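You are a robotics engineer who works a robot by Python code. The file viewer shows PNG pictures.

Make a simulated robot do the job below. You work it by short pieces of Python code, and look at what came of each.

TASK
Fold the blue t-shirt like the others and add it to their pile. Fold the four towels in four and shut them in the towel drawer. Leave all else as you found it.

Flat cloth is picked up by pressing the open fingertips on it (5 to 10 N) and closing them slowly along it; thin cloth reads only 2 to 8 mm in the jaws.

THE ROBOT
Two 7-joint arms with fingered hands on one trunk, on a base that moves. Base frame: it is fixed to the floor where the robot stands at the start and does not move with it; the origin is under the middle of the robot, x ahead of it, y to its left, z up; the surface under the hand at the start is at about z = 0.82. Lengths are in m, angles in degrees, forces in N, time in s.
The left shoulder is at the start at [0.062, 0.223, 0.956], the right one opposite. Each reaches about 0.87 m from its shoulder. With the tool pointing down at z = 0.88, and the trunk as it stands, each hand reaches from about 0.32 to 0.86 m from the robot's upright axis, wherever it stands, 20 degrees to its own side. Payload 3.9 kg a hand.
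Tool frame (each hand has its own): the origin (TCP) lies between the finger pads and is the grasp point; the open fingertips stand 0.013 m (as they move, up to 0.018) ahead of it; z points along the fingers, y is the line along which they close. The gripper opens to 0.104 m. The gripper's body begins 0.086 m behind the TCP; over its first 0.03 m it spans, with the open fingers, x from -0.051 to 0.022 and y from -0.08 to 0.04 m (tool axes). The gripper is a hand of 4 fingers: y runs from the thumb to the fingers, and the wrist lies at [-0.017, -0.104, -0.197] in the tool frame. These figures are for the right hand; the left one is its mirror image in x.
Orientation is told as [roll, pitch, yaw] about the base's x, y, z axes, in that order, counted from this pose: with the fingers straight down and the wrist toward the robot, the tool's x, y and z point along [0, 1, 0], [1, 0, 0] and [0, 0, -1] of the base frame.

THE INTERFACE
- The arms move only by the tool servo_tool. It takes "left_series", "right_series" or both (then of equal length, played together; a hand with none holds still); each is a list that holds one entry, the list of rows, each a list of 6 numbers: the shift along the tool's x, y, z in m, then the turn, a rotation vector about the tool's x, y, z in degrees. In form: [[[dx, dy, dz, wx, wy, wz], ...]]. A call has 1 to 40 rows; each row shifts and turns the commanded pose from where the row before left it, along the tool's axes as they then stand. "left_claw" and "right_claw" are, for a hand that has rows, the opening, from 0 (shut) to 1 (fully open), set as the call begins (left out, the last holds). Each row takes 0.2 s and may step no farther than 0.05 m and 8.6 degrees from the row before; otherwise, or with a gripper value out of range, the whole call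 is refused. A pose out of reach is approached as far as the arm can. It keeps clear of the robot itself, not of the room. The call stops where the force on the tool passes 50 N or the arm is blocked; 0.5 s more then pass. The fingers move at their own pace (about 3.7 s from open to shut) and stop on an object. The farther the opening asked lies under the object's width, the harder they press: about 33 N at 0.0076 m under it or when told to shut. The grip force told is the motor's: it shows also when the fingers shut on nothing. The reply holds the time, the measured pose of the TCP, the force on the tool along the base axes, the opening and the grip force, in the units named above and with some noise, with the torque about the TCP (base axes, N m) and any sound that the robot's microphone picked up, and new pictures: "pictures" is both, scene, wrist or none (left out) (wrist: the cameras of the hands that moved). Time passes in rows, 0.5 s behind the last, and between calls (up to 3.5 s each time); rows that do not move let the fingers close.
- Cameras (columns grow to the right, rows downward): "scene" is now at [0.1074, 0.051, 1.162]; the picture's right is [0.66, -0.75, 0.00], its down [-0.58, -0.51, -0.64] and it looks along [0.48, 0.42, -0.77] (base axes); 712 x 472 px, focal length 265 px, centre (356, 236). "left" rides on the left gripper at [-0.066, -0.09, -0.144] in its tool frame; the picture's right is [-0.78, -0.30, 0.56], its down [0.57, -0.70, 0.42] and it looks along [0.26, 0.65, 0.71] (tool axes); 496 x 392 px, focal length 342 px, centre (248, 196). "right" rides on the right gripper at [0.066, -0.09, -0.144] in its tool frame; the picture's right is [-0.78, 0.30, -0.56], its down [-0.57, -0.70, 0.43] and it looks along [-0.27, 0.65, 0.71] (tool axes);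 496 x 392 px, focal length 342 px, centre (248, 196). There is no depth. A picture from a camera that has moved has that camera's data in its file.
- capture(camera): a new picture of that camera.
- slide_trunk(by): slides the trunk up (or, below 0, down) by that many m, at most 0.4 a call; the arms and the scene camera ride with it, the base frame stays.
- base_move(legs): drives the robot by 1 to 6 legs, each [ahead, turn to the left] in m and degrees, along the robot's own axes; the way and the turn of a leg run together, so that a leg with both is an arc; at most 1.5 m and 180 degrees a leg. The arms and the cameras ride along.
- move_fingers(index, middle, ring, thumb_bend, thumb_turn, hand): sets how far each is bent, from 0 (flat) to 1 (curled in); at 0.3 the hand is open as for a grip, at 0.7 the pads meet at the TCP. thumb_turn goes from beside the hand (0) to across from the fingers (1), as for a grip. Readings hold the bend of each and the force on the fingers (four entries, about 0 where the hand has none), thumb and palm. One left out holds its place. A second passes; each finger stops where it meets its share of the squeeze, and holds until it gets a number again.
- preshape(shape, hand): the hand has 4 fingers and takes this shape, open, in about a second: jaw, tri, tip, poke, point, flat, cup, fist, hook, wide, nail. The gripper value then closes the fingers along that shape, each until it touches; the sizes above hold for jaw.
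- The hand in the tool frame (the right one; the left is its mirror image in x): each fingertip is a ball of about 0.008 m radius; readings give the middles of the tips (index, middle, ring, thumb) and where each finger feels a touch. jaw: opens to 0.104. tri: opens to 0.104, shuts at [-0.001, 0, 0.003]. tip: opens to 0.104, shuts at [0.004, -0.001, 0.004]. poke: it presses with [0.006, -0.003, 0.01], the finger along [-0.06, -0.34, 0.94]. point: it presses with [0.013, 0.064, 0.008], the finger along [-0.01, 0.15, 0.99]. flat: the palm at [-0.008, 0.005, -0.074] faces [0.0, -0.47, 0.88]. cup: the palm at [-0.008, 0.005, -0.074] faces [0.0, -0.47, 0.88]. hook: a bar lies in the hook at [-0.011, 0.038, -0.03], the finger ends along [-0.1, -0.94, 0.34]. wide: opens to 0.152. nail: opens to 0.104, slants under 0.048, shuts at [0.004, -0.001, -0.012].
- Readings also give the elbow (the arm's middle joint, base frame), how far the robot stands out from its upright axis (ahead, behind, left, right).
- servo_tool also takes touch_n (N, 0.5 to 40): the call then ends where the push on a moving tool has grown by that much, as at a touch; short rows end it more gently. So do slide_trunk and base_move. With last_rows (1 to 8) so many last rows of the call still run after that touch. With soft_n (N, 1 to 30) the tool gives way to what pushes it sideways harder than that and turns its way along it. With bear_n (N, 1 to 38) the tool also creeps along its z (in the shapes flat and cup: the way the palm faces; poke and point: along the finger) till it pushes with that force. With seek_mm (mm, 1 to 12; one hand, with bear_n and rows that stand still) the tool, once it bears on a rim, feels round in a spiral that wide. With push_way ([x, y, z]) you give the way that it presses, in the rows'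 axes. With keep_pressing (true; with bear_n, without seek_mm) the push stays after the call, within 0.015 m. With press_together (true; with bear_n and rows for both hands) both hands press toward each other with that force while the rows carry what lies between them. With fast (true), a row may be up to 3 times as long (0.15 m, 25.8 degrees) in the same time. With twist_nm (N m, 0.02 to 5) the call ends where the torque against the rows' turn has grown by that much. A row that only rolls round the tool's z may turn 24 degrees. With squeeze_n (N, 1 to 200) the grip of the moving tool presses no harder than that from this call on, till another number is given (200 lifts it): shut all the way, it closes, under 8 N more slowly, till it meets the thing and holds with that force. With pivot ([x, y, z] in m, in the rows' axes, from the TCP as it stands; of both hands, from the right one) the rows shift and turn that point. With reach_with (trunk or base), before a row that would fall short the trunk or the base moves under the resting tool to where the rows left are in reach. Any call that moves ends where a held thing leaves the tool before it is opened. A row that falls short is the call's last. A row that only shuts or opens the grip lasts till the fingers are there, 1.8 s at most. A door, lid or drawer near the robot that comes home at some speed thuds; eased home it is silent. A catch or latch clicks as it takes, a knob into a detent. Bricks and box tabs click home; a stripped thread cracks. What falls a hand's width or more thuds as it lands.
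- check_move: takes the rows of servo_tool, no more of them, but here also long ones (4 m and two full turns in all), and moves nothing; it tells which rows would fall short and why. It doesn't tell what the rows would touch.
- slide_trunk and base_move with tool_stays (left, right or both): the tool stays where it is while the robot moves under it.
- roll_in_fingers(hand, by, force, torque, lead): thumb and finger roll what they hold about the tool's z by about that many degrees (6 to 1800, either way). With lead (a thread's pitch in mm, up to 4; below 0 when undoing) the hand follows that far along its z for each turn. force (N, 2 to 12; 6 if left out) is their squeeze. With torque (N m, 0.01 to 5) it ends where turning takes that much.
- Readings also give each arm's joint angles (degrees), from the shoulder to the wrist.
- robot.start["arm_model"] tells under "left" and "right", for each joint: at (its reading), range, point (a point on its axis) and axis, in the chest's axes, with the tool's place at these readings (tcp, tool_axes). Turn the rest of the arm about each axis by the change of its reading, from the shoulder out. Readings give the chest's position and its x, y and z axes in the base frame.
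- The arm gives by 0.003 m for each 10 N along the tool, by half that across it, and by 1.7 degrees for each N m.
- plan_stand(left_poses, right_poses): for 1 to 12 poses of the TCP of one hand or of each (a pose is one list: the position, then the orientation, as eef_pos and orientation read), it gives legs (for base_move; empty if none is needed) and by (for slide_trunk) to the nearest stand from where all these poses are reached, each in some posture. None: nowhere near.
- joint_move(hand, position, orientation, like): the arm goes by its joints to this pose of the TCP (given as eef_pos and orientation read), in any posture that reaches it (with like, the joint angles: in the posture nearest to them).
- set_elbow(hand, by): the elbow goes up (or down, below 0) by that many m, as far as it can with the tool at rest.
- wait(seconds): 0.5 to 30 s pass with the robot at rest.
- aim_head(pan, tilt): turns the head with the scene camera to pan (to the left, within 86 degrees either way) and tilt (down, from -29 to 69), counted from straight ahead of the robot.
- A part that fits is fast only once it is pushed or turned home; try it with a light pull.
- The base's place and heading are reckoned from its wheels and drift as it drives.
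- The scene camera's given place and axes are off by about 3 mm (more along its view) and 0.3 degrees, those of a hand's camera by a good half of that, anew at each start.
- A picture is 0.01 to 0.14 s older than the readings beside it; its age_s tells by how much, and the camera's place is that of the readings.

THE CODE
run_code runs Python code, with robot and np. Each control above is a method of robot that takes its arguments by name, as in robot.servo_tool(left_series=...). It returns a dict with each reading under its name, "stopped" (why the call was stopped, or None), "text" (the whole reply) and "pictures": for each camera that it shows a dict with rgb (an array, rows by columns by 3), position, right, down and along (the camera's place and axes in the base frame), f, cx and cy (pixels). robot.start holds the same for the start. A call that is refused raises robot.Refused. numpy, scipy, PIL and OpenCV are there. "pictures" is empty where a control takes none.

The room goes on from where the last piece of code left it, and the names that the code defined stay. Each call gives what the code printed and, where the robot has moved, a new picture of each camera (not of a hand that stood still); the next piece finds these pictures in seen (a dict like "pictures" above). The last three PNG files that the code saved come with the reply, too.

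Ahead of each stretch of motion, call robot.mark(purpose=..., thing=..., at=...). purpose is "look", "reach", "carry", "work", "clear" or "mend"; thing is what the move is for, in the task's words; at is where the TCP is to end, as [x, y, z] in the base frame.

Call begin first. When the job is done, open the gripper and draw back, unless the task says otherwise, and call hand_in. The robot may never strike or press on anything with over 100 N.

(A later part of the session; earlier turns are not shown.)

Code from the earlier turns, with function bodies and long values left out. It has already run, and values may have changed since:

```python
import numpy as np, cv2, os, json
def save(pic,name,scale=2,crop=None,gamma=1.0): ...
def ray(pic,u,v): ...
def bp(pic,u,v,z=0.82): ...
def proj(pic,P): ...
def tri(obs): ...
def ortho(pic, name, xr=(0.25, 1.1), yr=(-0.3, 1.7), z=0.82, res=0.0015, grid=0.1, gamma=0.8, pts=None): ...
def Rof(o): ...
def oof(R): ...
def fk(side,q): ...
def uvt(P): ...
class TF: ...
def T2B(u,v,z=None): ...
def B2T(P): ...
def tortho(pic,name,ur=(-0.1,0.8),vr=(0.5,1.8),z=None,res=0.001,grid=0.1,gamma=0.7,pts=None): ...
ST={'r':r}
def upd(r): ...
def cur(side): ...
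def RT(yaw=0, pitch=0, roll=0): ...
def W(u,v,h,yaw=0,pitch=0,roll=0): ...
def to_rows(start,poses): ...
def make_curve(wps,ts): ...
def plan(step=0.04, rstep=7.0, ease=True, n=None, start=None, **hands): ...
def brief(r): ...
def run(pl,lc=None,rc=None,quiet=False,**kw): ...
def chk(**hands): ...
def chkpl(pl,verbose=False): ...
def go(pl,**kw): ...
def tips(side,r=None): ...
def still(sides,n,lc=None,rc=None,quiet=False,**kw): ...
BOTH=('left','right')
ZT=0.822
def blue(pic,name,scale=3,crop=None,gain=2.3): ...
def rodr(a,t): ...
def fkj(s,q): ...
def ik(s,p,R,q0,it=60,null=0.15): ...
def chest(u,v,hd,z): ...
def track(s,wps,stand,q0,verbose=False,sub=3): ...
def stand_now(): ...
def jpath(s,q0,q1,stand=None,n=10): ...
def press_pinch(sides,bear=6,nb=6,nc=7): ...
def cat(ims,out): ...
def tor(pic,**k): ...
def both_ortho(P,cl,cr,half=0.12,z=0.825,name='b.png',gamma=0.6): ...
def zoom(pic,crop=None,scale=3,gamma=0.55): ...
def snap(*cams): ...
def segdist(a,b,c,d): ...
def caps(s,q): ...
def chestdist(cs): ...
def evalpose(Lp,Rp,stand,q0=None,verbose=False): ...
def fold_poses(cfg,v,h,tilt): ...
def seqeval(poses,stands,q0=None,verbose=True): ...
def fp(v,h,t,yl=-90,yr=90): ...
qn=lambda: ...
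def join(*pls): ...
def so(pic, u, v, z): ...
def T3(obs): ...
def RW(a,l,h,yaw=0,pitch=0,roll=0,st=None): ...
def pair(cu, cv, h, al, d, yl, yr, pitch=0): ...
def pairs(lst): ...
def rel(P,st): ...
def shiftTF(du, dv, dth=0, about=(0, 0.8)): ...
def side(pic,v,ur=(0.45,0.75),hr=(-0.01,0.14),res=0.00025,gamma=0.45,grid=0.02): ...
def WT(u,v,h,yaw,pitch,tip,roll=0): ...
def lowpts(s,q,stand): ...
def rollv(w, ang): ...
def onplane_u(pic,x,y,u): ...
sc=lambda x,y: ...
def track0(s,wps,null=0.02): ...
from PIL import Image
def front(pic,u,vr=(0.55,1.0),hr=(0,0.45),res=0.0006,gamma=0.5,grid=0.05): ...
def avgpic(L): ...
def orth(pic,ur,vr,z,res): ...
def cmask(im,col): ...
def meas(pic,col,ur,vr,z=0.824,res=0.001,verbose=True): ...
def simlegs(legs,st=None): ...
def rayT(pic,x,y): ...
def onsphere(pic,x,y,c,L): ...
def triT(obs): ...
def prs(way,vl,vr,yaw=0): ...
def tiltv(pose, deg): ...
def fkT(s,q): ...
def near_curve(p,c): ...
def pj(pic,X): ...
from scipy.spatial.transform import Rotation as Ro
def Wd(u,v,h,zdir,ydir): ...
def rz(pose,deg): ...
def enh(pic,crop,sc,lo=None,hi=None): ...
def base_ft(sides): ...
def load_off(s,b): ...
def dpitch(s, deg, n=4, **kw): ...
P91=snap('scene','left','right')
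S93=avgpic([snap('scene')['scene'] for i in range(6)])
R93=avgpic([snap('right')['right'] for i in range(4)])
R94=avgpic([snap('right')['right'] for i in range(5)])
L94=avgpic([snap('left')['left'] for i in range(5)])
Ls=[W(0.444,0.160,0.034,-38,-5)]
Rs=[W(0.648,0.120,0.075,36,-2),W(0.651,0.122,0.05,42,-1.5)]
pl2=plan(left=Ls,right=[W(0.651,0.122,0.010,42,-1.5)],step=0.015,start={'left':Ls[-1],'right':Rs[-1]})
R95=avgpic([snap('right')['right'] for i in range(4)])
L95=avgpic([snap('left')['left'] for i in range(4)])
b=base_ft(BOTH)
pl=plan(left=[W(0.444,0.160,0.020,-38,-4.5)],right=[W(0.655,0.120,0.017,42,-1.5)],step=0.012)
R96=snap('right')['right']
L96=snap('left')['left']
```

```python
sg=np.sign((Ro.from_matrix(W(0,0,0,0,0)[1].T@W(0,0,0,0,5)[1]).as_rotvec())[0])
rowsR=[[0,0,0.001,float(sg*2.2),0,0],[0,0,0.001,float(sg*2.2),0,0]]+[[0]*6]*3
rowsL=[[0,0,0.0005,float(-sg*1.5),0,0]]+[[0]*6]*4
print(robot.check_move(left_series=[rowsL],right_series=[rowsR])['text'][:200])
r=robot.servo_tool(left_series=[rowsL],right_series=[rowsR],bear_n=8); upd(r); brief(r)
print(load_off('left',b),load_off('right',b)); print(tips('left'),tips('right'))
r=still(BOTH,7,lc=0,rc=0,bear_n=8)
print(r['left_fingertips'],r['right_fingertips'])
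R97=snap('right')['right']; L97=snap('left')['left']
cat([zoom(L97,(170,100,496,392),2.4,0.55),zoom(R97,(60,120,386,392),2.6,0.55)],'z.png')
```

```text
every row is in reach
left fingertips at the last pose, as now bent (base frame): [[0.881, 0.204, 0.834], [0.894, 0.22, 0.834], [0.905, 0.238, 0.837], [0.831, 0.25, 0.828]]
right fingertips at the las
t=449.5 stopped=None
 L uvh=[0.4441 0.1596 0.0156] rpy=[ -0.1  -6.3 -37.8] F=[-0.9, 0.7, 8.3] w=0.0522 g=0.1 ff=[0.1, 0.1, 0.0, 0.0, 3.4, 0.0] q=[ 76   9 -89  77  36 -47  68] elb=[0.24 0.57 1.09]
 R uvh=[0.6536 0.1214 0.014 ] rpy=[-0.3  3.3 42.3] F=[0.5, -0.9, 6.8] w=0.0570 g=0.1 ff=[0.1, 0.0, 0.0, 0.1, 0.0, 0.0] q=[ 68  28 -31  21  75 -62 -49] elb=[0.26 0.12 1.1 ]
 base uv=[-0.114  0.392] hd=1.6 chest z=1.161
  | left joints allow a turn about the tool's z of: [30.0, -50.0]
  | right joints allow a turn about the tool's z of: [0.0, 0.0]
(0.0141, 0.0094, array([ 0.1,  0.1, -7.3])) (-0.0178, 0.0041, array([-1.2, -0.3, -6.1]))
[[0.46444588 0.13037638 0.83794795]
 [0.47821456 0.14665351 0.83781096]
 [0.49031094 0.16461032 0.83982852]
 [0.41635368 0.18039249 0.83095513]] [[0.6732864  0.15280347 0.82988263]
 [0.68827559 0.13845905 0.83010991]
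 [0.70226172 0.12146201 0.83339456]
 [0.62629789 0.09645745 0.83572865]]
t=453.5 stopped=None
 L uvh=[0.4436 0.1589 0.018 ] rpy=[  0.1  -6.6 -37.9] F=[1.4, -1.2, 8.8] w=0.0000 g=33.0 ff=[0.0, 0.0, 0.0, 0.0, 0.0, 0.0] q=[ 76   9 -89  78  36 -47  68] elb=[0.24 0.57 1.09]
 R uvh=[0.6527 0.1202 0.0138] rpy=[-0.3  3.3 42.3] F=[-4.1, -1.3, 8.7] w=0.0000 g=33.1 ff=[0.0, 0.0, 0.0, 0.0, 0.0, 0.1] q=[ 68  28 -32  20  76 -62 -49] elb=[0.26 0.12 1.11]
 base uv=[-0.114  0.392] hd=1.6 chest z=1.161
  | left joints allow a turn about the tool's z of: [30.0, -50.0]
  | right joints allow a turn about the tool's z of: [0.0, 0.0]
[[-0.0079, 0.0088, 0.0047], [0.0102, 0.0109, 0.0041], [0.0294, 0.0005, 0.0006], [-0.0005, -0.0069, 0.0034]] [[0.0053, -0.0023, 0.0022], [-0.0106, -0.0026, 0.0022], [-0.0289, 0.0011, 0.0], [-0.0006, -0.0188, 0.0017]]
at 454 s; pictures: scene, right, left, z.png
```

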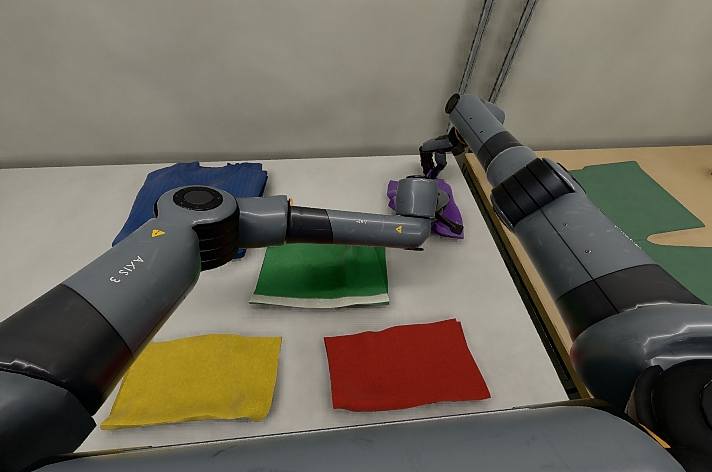

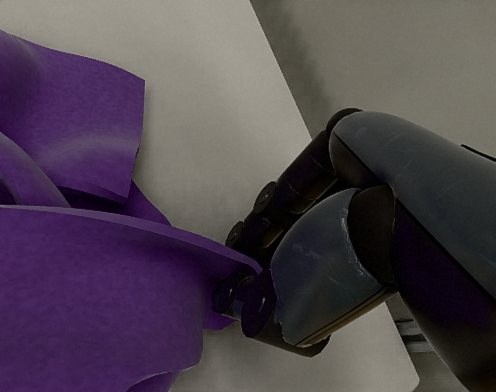

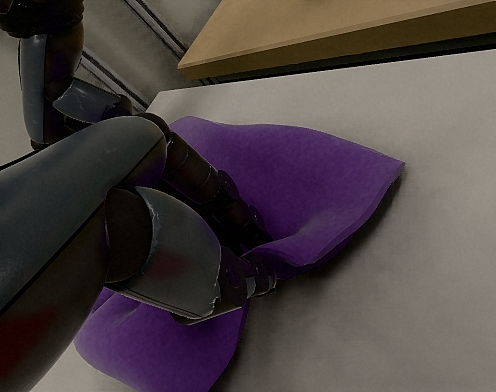

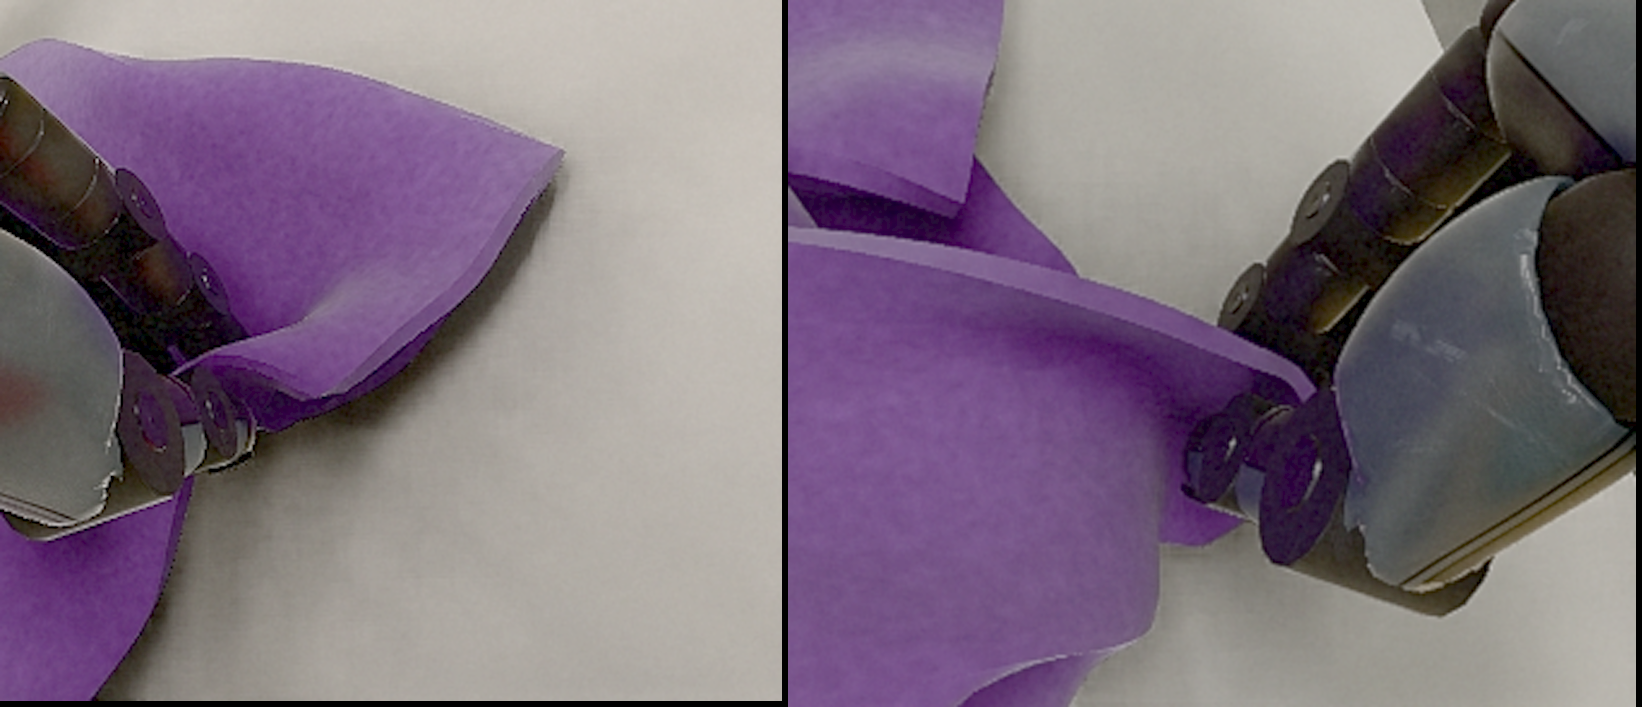

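```python
Ls=[W(0.435,0.165,0.15,-38,-10),W(0.415,0.195,0.35,-38,-20)]
Rs=[W(0.645,0.128,0.145,36,-8),W(0.63,0.16,0.35,28,-22)]
for a,c in zip(Ls,Rs): print(np.linalg.norm(a[0]-c[0]).round(3),end=' ')
pl=plan(left=Ls,right=Rs,step=0.026)
robot.mark(purpose='work',thing='purple towel',at=list(map(float,Rs[-1][0])))
r=go(pl)
print(r['left_fingertips'],r['right_fingertips'])
P98=snap('scene','left','right')
cat([zoom(P98['scene'],(340,30,540,280),4,0.7)],'z.png')
```

```text
0.213 0.218 t=457.2 stopped=None
 L uvh=[0.4178 0.1941 0.3448] rpy=[ -0.2 -19.6 -37.9] F=[0.2, -0.1, -0.4] w=0.0000 g=32.7 ff=[0.1, 0.0, 0.0, 0.0, 0.0, 0.0] q=[ 95  30 -66 106  51 -66  65] elb=[0.25 0.65 1.23]
 R uvh=[0.6318 0.1591 0.3453] rpy=[  0.1 -22.1  27.8] F=[-1.3, -0.3, -0.1] w=0.0000 g=33.5 ff=[0.0, 0.0, 0.0, 0.0, 0.0, 0.0] q=[ 56  34   1  84  49 -81  -6] elb=[0.23 0.06 1.07]
 base uv=[-0.114  0.392] hd=1.6 chest z=1.160
  | left joints allow a turn about the tool's z of: [120.0, -100.0]
  | right joints allow a turn about the tool's z of: [20.0, -60.0]
[[-0.0081, 0.0091, 0.0043], [0.0102, 0.0109, 0.0041], [0.03, 0.0021, -0.0002], [-0.0005, -0.0069, 0.0034]] [[0.0072, -0.0018, 0.0017], [-0.0115, -0.0015, 0.0023], [-0.0289, 0.0011, 0.0], [-0.001, -0.0167, 0.0013]]
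at 457 s; pictures: scene, right, left, z.png
```

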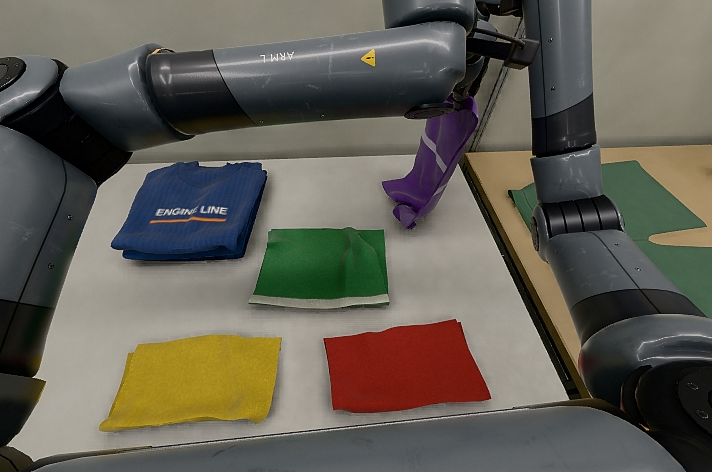

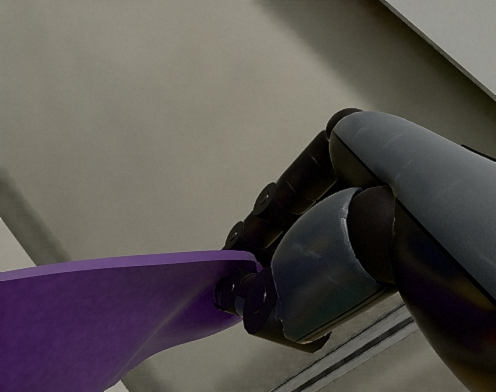

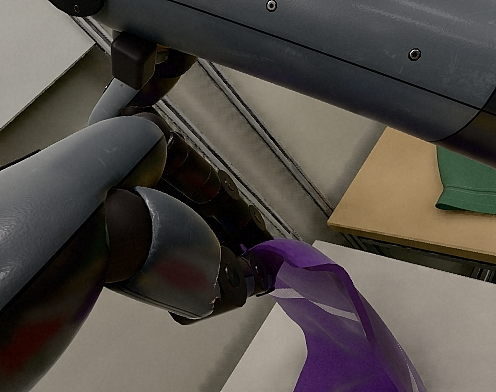

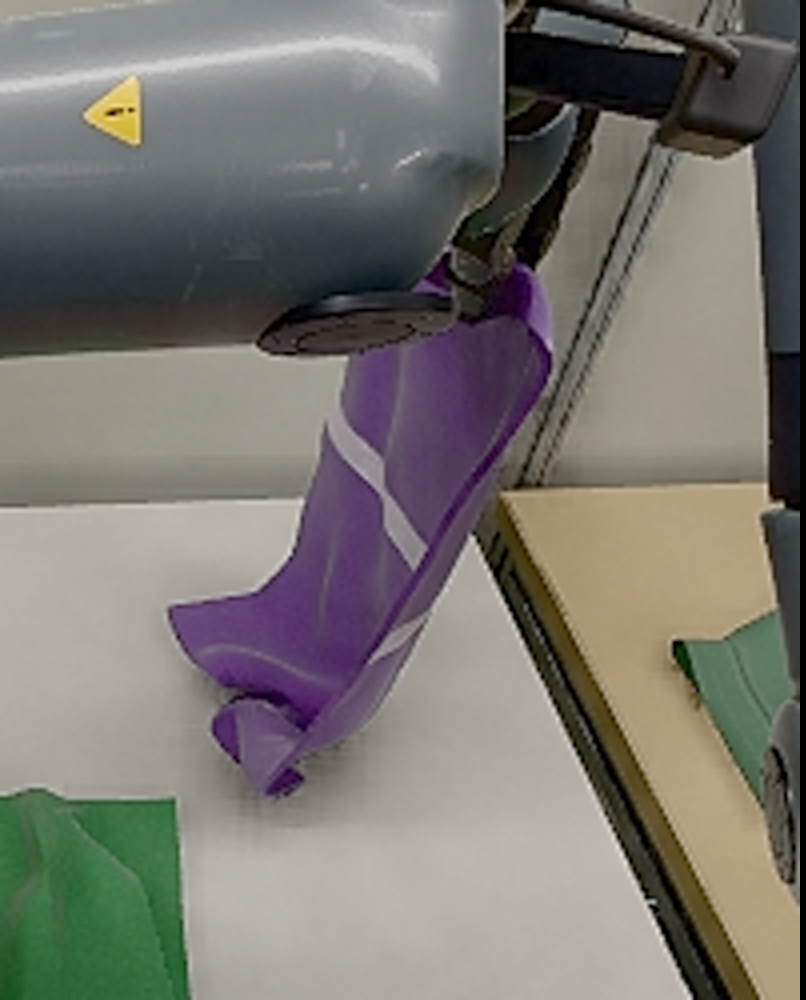

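```python
P=snap()
brief(ST['r'])
Image.fromarray(zoom(P['scene'],scale=2,gamma=0.7)).save('a.png')
cat([zoom(P['left'],scale=1.6,gamma=0.7),zoom(P['right'],scale=1.6,gamma=0.7)],'b.png')
```

```text
t=457.2 stopped=None
 L uvh=[0.4178 0.1941 0.3448] rpy=[ -0.2 -19.6 -37.9] F=[0.2, -0.1, -0.4] w=0.0000 g=32.7 ff=[0.1, 0.0, 0.0, 0.0, 0.0, 0.0] q=[ 95  30 -66 106  51 -66  65] elb=[0.25 0.65 1.23]
 R uvh=[0.6318 0.1591 0.3453] rpy=[  0.1 -22.1  27.8] F=[-1.3, -0.3, -0.1] w=0.0000 g=33.5 ff=[0.0, 0.0, 0.0, 0.0, 0.0, 0.0] q=[ 56  34   1  84  49 -81  -6] elb=[0.23 0.06 1.07]
 base uv=[-0.114  0.392] hd=1.6 chest z=1.160
  | left joints allow a turn about the tool's z of: [120.0, -100.0]
  | right joints allow a turn about the tool's z of: [20.0, -60.0]
at 458 s; pictures: a.png, b.png
```

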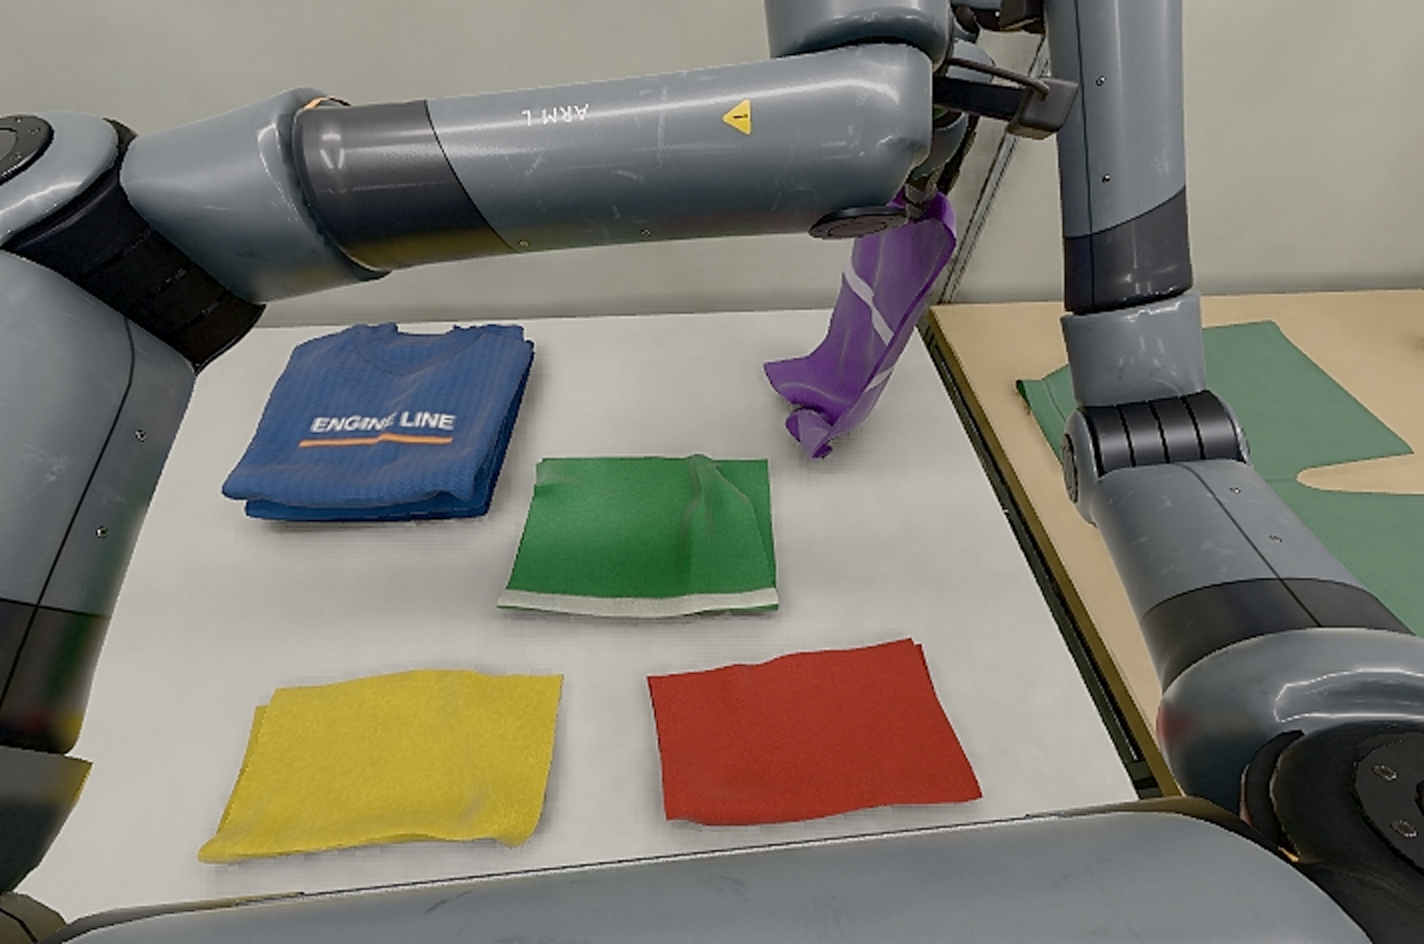

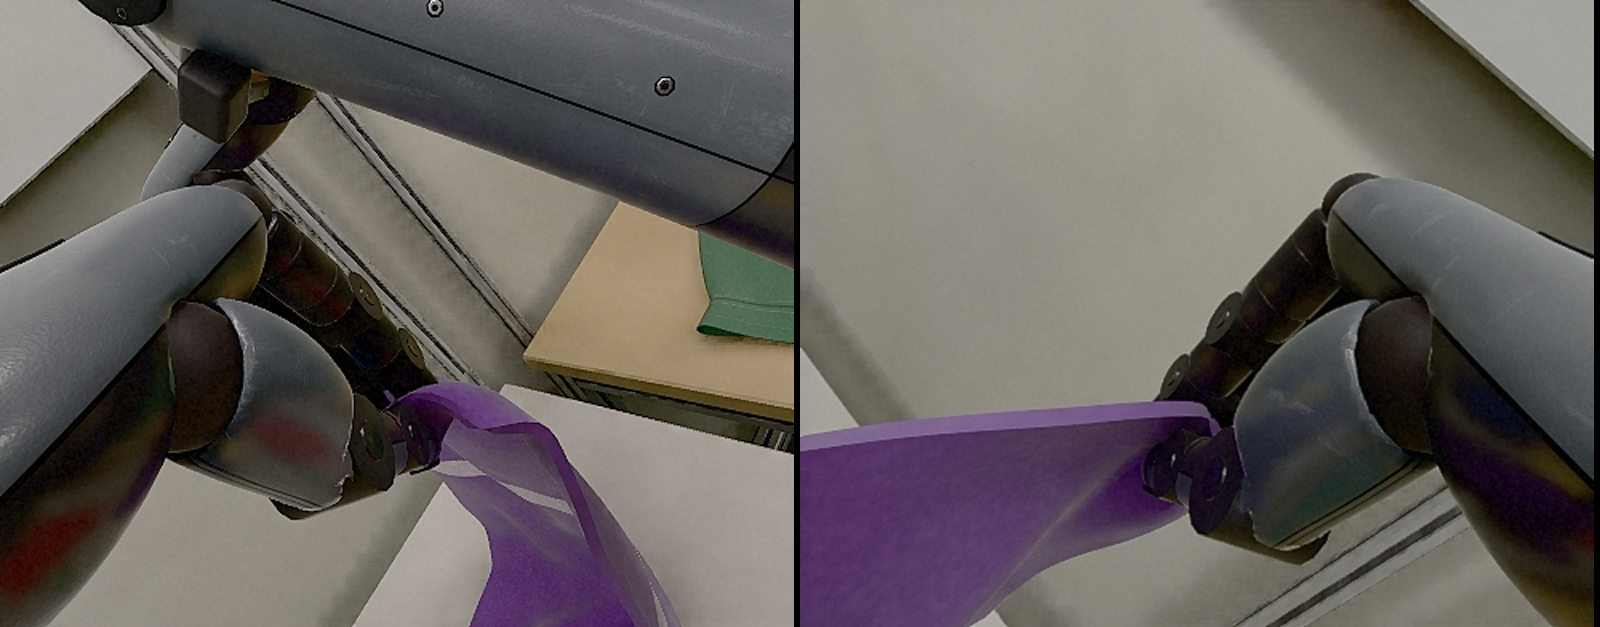

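```python
S=avgpic([snap('scene')['scene'] for _ in range(5)])
Lp=avgpic([snap('left')['left'] for _ in range(4)])
cat([zoom(S,(370,80,490,240),6,0.6),zoom(Lp,(220,220,440,392),4,0.6)],'a.png')
print(ST['r']['trunk travel left (down, up)'])
print(np.round(tips('left'),4)); print(ST['r']['left_fingertips'],ST['r']['right_fingertips'])
```

```text
[-0.614, 0.326]
[[0.4207 0.1816 1.1658]
 [0.4332 0.195  1.1666]
 [0.4377 0.2166 1.1676]
 [0.4132 0.197  1.1613]]
[[-0.0081, 0.0091, 0.0043], [0.0102, 0.0109, 0.0041], [0.03, 0.0021, -0.0002], [-0.0005, -0.0069, 0.0034]] [[0.0072, -0.0018, 0.0017], [-0.0115, -0.0015, 0.0023], [-0.0289, 0.0011, 0.0], [-0.001, -0.0167, 0.0013]]
at 458 s; pictures: a.png
```

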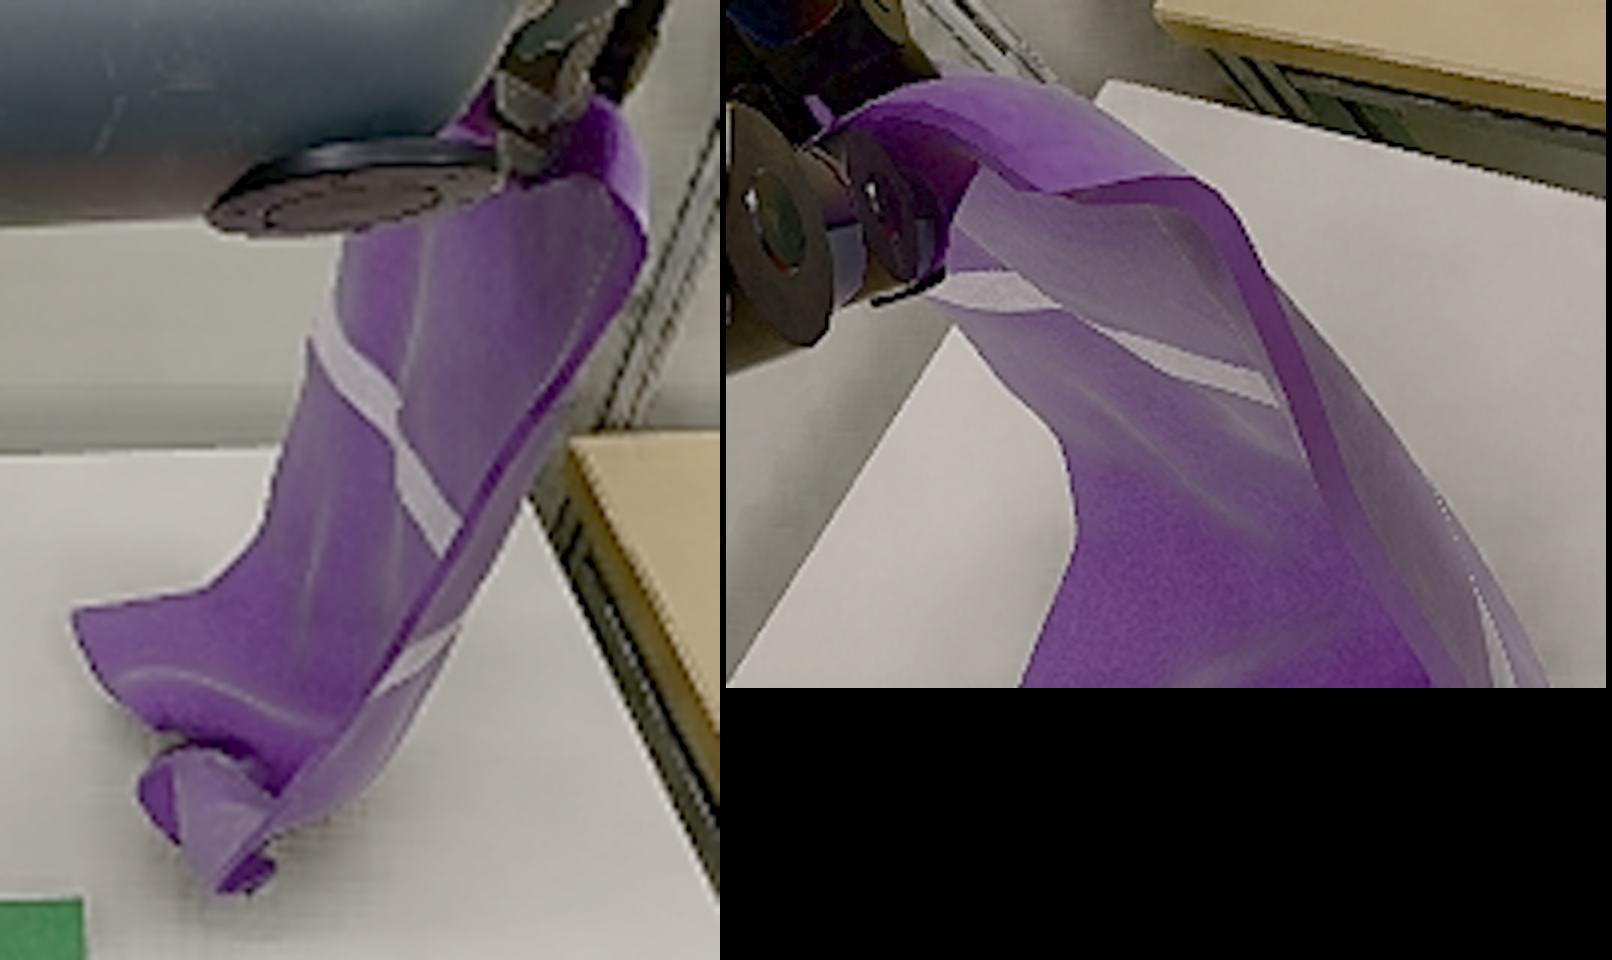

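```python
def PP(v,h,uL=0.485,uR=0.708,yl=-42,yr=24,pl=-28,pr=-32,dv=-0.0,rl=0,rr=0):
    return W(uL,v,h,yl,pl,rl),W(uR,v+dv,h,yr,pr,rr)
seq=[PP(0.11,0.45,dv=-0.01,pl=-30,pr=-38,yr=18),PP(0.20,0.39,pr=-36),PP(0.30,0.32,pr=-36),PP(0.44,0.19,pr=-36,yr=28),PP(0.33,0.16),PP(0.22,0.10),PP(0.15,0.025,yl=-55,pl=-22,pr=-28,yr=30)]
for cz in (1.16,1.22):
    st=stand_now()[:3]+(cz,)
    seqeval(seq,[tuple(np.round(st,3))]*len(seq),q0=qn())
pl=plan(left=[s[0] for s in seq],right=[s[1] for s in seq],n=38,step=0.05)
print(len(pl['left'])); chkpl(pl,True)
```

```text
(np.float64(-0.114), np.float64(0.392), np.float64(1.647), np.float64(1.16)) err 0.000 mg 39 chest 0.036 arms 0.005 {'left': [107, 16, -63, 75, 55, -53, 53], 'right': [70, 37, 1, 64, 46, -62, -9]}
(np.float64(-0.114), np.float64(0.392), np.float64(1.647), np.float64(1.16)) err 0.000 mg 47 chest 0.064 arms 0.009 {'left': [94, 32, -63, 97, 51, -53, 55], 'right': [65, 30, -4, 71, 43, -60, -5]}
(np.float64(-0.114), np.float64(0.392), np.float64(1.647), np.float64(1.16)) err 0.000 mg 31 chest 0.062 arms 0.009 {'left': [80, 48, -63, 113, 46, -48, 54], 'right': [59, 21, -12, 75, 31, -53, 5]}
(np.float64(-0.114), np.float64(0.392), np.float64(1.647), np.float64(1.16)) err 0.000 mg 23 chest 0.041 arms 0.015 {'left': [56, 68, -63, 121, 36, -28, 49], 'right': [56, 8, -25, 62, 19, -34, 15]}
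(np.float64(-0.114), np.float64(0.392), np.float64(1.647), np.float64(1.16)) err 0.000 mg 32 chest 0.056 arms 0.017 {'left': [56, 46, -65, 112, 22, -39, 54], 'right': [49, 19, -24, 70, 27, -38, 11]}
(np.float64(-0.114), np.float64(0.392), np.float64(1.647), np.float64(1.16)) err 0.000 mg 46 chest 0.057 arms 0.017 {'left': [55, 23, -69, 94, 9, -40, 58], 'right': [43, 30, -23, 69, 46, -31, -3]}
(np.float64(-0.114), np.float64(0.392), np.float64(1.647), np.float64(1.16)) err 0.000 mg 34 chest 0.041 arms 0.023 {'left': [65, 11, -80, 72, 27, -24, 46], 'right': [49, 34, -24, 49, 84, -33, -43]}
(np.float64(-0.114), np.float64(0.392), np.float64(1.647), np.float64(1.22)) err 0.000 mg 40 chest 0.042 arms 0.005 {'left': [100, 17, -67, 81, 46, -51, 59], 'right': [61, 35, 2, 70, 45, -59, -10]}
(np.float64(-0.114), np.float64(0.392), np.float64(1.647), np.float64(1.22)) err 0.000 mg 45 chest 0.067 arms 0.009 {'left': [89, 32, -67, 99, 42, -51, 59], 'right': [57, 28, -3, 75, 42, -57, -7]}
(np.float64(-0.114), np.float64(0.392), np.float64(1.647), np.float64(1.22)) err 0.000 mg 31 chest 0.056 arms 0.009 {'left': [74, 47, -67, 113, 35, -44, 58], 'right': [53, 18, -11, 76, 28, -48, 3]}
(np.float64(-0.114), np.float64(0.392), np.float64(1.647), np.float64(1.22)) err 0.000 mg 27 chest 0.037 arms 0.015 {'left': [51, 64, -67, 117, 23, -23, 55], 'right': [53, 7, -28, 57, 17, -27, 16]}
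(np.float64(-0.114), np.float64(0.392), np.float64(1.647), np.float64(1.22)) err 0.000 mg 37 chest 0.053 arms 0.017 {'left': [51, 43, -68, 107, 13, -34, 57], 'right': [47, 19, -28, 65, 26, -30, 13]}
(np.float64(-0.114), np.float64(0.392), np.float64(1.647), np.float64(1.22)) err 0.000 mg 42 chest 0.049 arms 0.017 {'left': [49, 19, -70, 87, 1, -34, 60], 'right': [43, 32, -33, 62, 51, -20, -3]}
(np.float64(-0.114), np.float64(0.392), np.float64(1.647), np.float64(1.22)) err 0.002 mg 18 chest 0.032 arms 0.022 {'left': [61, 6, -83, 61, 20, -16, 50], 'right': [58, 24, -8, 20, 90, -36, -73]}
38
left hand would fall short: row 5 (row 5: the arm would meet the other arm; short by 0.016 m and 2.0 degrees; another posture of the arm reaches the last pose; with reach_with the robot looks for a place from which the rows are in reach)
at 458 s; pictures: scene
```

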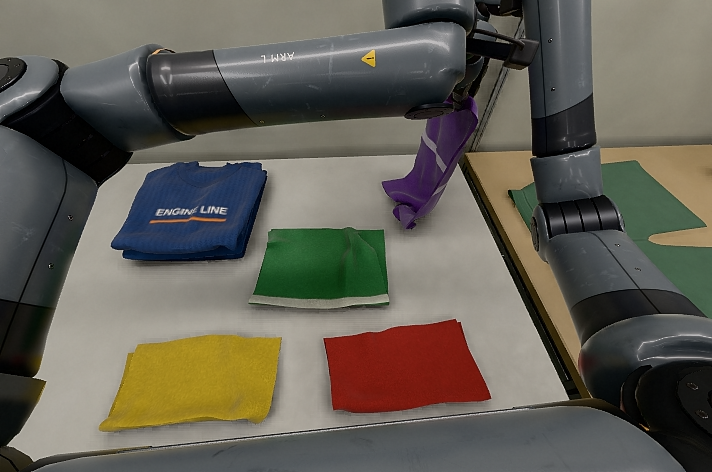

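```python
o=evalpose(cur('left'),cur('right'),stand_now(),qn(),True)
def PQ(s,h,th=10,sp=0.224,yl=-38,yr=28,pl=-20,pr=-24,rl=0,rr=0,o=(0.455,0.15)):
    a=np.radians(th); n=np.array([np.sin(a),np.cos(a)]); e=np.array([np.cos(a),-np.sin(a)])
    L=np.array(o)+s*n; R=L+sp*e
    return W(L[0],L[1],h,yl,pl,rl),W(R[0],R[1],h,yr,pr,rr)
for kw in [dict(),dict(pl=-28,pr=-28),dict(pl=-20,pr=-30),dict(yl=-30,pr=-30),dict(yl=-45,pr=-30),dict(yr=35,pr=-30),dict(yr=20,pr=-30),dict(th=15,pr=-30),dict(rl=10,pr=-30),dict(rl=-10,pr=-30),dict(rr=10,pr=-30),dict(rr=-10,pr=-30)]:
    seq=[PQ(s,h,**kw) for s,h in [(-0.03,0.45),(0.15,0.32),(0.29,0.19),(0.0,0.025)]]
    res=seqeval(seq,[stand_now()]*4,q0=qn(),verbose=False)
    print(kw,[(round(float(r['err']),3),int(r['mg']),round(float(r['da']),3)) for r in res])
```

```text
(np.float64(-0.11383515161082827), np.float64(0.3919004071644866), np.float64(1.6472428970857624), np.float64(1.1602)) err 0.000 mg 37 chest 0.062 arms 0.044 {'left': [95, 31, -66, 106, 52, -66, 65], 'right': [56, 39, -3, 85, 53, -78, -4]}
{} [(0.0, 36, 0.045), (0.0, 33, 0.048), (0.0, 27, 0.048), (0.0, 30, 0.048)]
{'pl': -28, 'pr': -28} [(0.0, 38, 0.049), (0.0, 29, 0.049), (0.0, 26, 0.049), (0.0, 30, 0.049)]
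{'pl': -20, 'pr': -30} [(0.0, 38, 0.041), (0.0, 33, 0.041), (0.0, 27, 0.041), (0.0, 30, 0.041)]
{'yl': -30, 'pr': -30} [(0.0, 36, 0.042), (0.0, 33, 0.042), (0.0, 25, 0.042), (0.0, 29, 0.042)]
{'yl': -45, 'pr': -30} [(0.0, 39, 0.04), (0.0, 35, 0.04), (0.0, 29, 0.04), (0.0, 31, 0.04)]
{'yr': 35, 'pr': -30} [(0.0, 37, 0.057), (0.0, 33, 0.057), (0.0, 27, 0.057), (0.0, 30, 0.057)]
{'yr': 20, 'pr': -30} [(0.0, 38, 0.026), (0.0, 33, 0.026), (0.0, 27, 0.026), (0.0, 30, 0.026)]
{'th': 15, 'pr': -30} [(0.0, 38, 0.053), (0.0, 37, 0.053), (0.0, 33, 0.053), (0.0, 30, 0.053)]
{'rl': 10, 'pr': -30} [(0.0, 36, 0.04), (0.0, 33, 0.04), (0.0, 25, 0.04), (0.0, 28, 0.04)]
{'rl': -10, 'pr': -30} [(0.0, 39, 0.042), (0.0, 35, 0.042), (0.0, 30, 0.042), (0.0, 32, 0.042)]
{'rr': 10, 'pr': -30} [(0.0, 37, 0.06), (0.0, 33, 0.067), (0.0, 27, 0.067), (0.0, 30, 0.067)]
{'rr': -10, 'pr': -30} [(0.0, 38, 0.017), (0.0, 33, 0.017), (0.0, 27, 0.017), (0.0, 30, 0.017)]
at 458 s; pictures: none, as the robot has not moved
```

```python
kw=dict(pl=-24,pr=-27,yr=29)
A=PQ(-0.03,0.445,**kw)
robot.mark(purpose='work',thing='purple towel',at=list(map(float,A[0][0])))
pl=plan(left=[A[0]],right=[A[1]],step=0.022)
r=go(pl)
S=avgpic([snap('scene')['scene'] for _ in range(4)])
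P=snap('left','right')
cat([zoom(S,(370,20,530,250),4,0.6),zoom(P['left'],None,2,0.6)],'a.png')
```

```text
t=460.3 stopped=None
 L uvh=[0.45   0.1196 0.4442] rpy=[ -0.1 -23.9 -37.9] F=[1.3, -0.1, -0.9] w=0.0000 g=32.8 ff=[0.0, 0.0, 0.0, 0.1, 0.0, 0.0] q=[108  17 -62  80  58 -63  57] elb=[0.24 0.56 1.28]
 R uvh=[0.6702 0.0804 0.4445] rpy=[  0.  -26.7  28.7] F=[-2.8, 0.0, 0.0] w=0.0000 g=32.8 ff=[0.0, 0.0, 0.0, 0.1, 0.0, 0.1] q=[ 77  42   2  55  57 -79 -21] elb=[0.25 0.06 1.18]
 base uv=[-0.114  0.392] hd=1.6 chest z=1.161
  | left joints allow a turn about the tool's z of: [70.0, -50.0]
  | right joints allow a turn about the tool's z of: [20.0, -10.0]
at 460 s; pictures: scene, right, left, a.png
```

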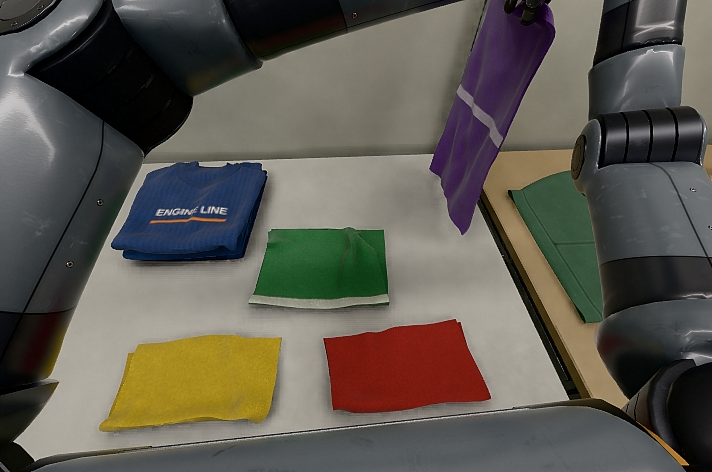

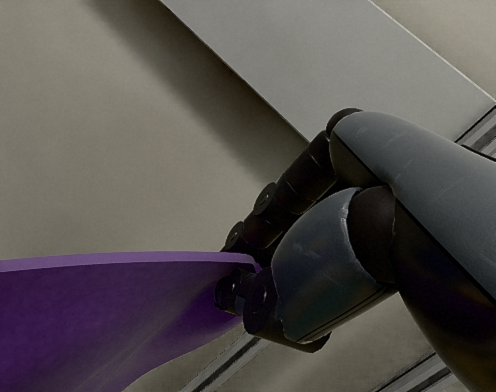

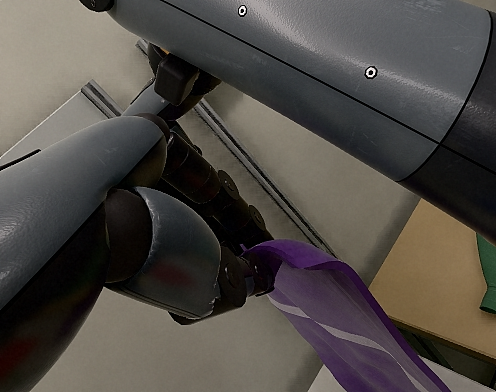

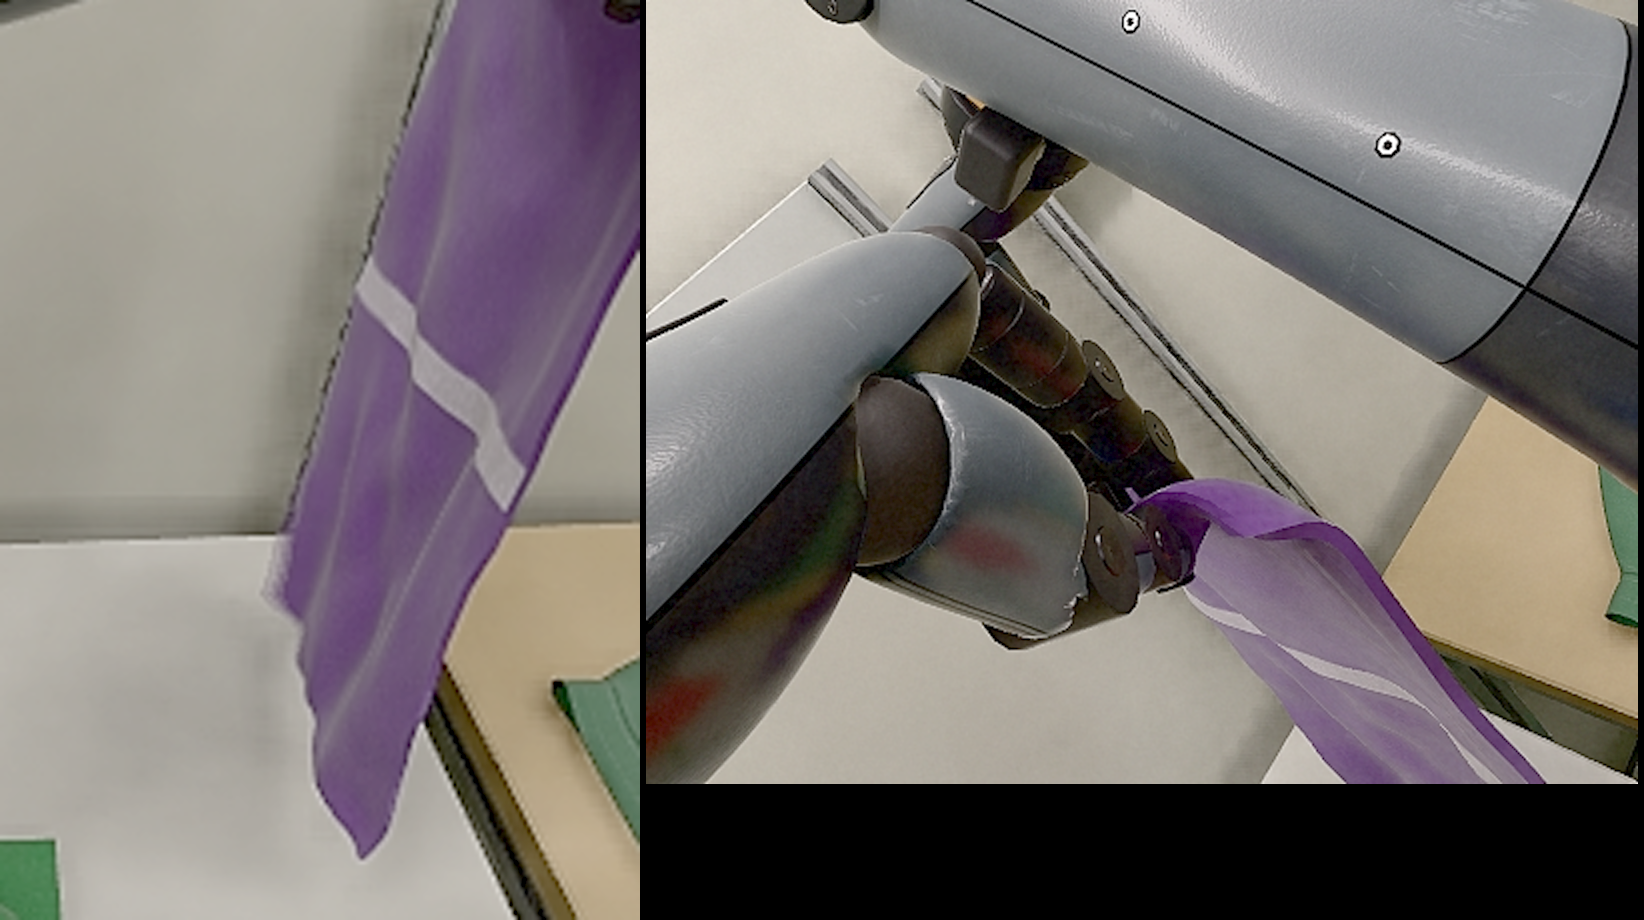

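```python
S=snap('scene')['scene']
Image.fromarray(zoom(S,(400,0,580,250),4,0.6)).save('a.png')
pL=B2T(cur('left')[0])-[0,0,ZT]; pR=B2T(cur('right')[0])-[0,0,ZT]
e=(pR-pL);e[2]=0;e/=np.linalg.norm(e);n=np.array([-e[1],e[0],0])
def onpl(pic,x,y,off=0):
    p,d=rayT(pic,x,y);t=((pL+off*n-p)@n)/(d@n);X=p+t*d;return X.round(3),round(float((X-pL)@e),3)
for nm,(x,y) in dict(nb=(461,235),fb=(436,169),sf=(461,89),sn=(499,142)).items():
    print(nm,[onpl(S,x,y,o) for o in (-0.02,0,0.02)])
print(rayT(S,356,236)[0])
```

```text
nb [(array([0.401, 0.108, 0.029]), -0.046), (array([0.364, 0.135, 0.078]), -0.087), (array([0.327, 0.162, 0.128]), -0.129)]
fb [(array([ 0.838,  0.03 , -0.114]), 0.398), (array([ 0.759,  0.065, -0.05 ]), 0.314), (array([0.68 , 0.099, 0.013]), 0.23)]
sf [(array([0.819, 0.034, 0.193]), 0.378), (array([0.741, 0.068, 0.226]), 0.296), (array([0.664, 0.102, 0.26 ]), 0.214)]
sn [(array([0.433, 0.102, 0.265]), -0.014), (array([0.393, 0.13 , 0.292]), -0.058), (array([0.352, 0.157, 0.319]), -0.103)]
[0.01120049 0.3892378  0.5444    ]
at 463 s; pictures: a.png
```

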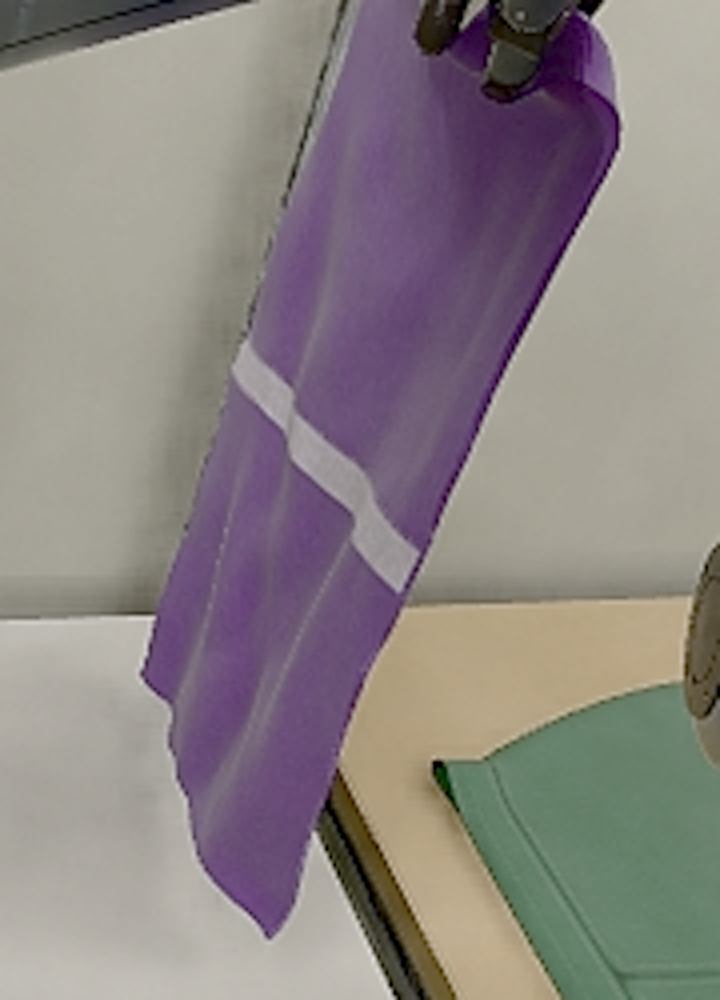

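```python
kw=dict(pl=-26,pr=-31,yr=30,th=8.5,sp=0.223,o=(0.462,0.15))
seq=[PQ(s,h,**kw) for s,h in [(0.035,0.424),(0.115,0.385),(0.22,0.305),(0.315,0.21)]]
pl=plan(left=[s[0] for s in seq],right=[s[1] for s in seq],step=0.022)
print(len(pl['left']))
robot.mark(purpose='work',thing='purple towel',at=list(map(float,seq[-1][0][0])))
r=go(pl)
S=snap('scene')['scene']
cat([zoom(S,(300,80,520,260),4,0.6),tor(S,ur=(0.3,0.8),vr=(-0.02,0.6),z=0.826,grid=0.05)],'a.png')
```

```text
22
t=468.4 stopped=None
 L uvh=[0.5106 0.4623 0.2119] rpy=[  0.2 -25.9 -38.1] F=[0.8, -0.4, -0.4] w=0.0000 g=33.2 ff=[0.1, 0.0, 0.0, 0.0, 0.0, 0.0] q=[ 60  68 -62 118  44 -32  46] elb=[0.14 0.84 1.15]
 R uvh=[0.7286 0.4307 0.2115] rpy=[  0.2 -31.1  30. ] F=[-2.5, -0.1, 0.0] w=0.0000 g=33.4 ff=[0.0, 0.0, 0.1, 0.0, 0.0, 0.0] q=[ 66  12 -28  53  34 -37   8] elb=[0.25 0.19 1.07]
 base uv=[-0.114  0.392] hd=1.6 chest z=1.161
  | left joints allow a turn about the tool's z of: [10.0, -140.0]
  | right joints allow a turn about the tool's z of: [30.0, -20.0]
at 468 s; pictures: scene, right, left, a.png
```

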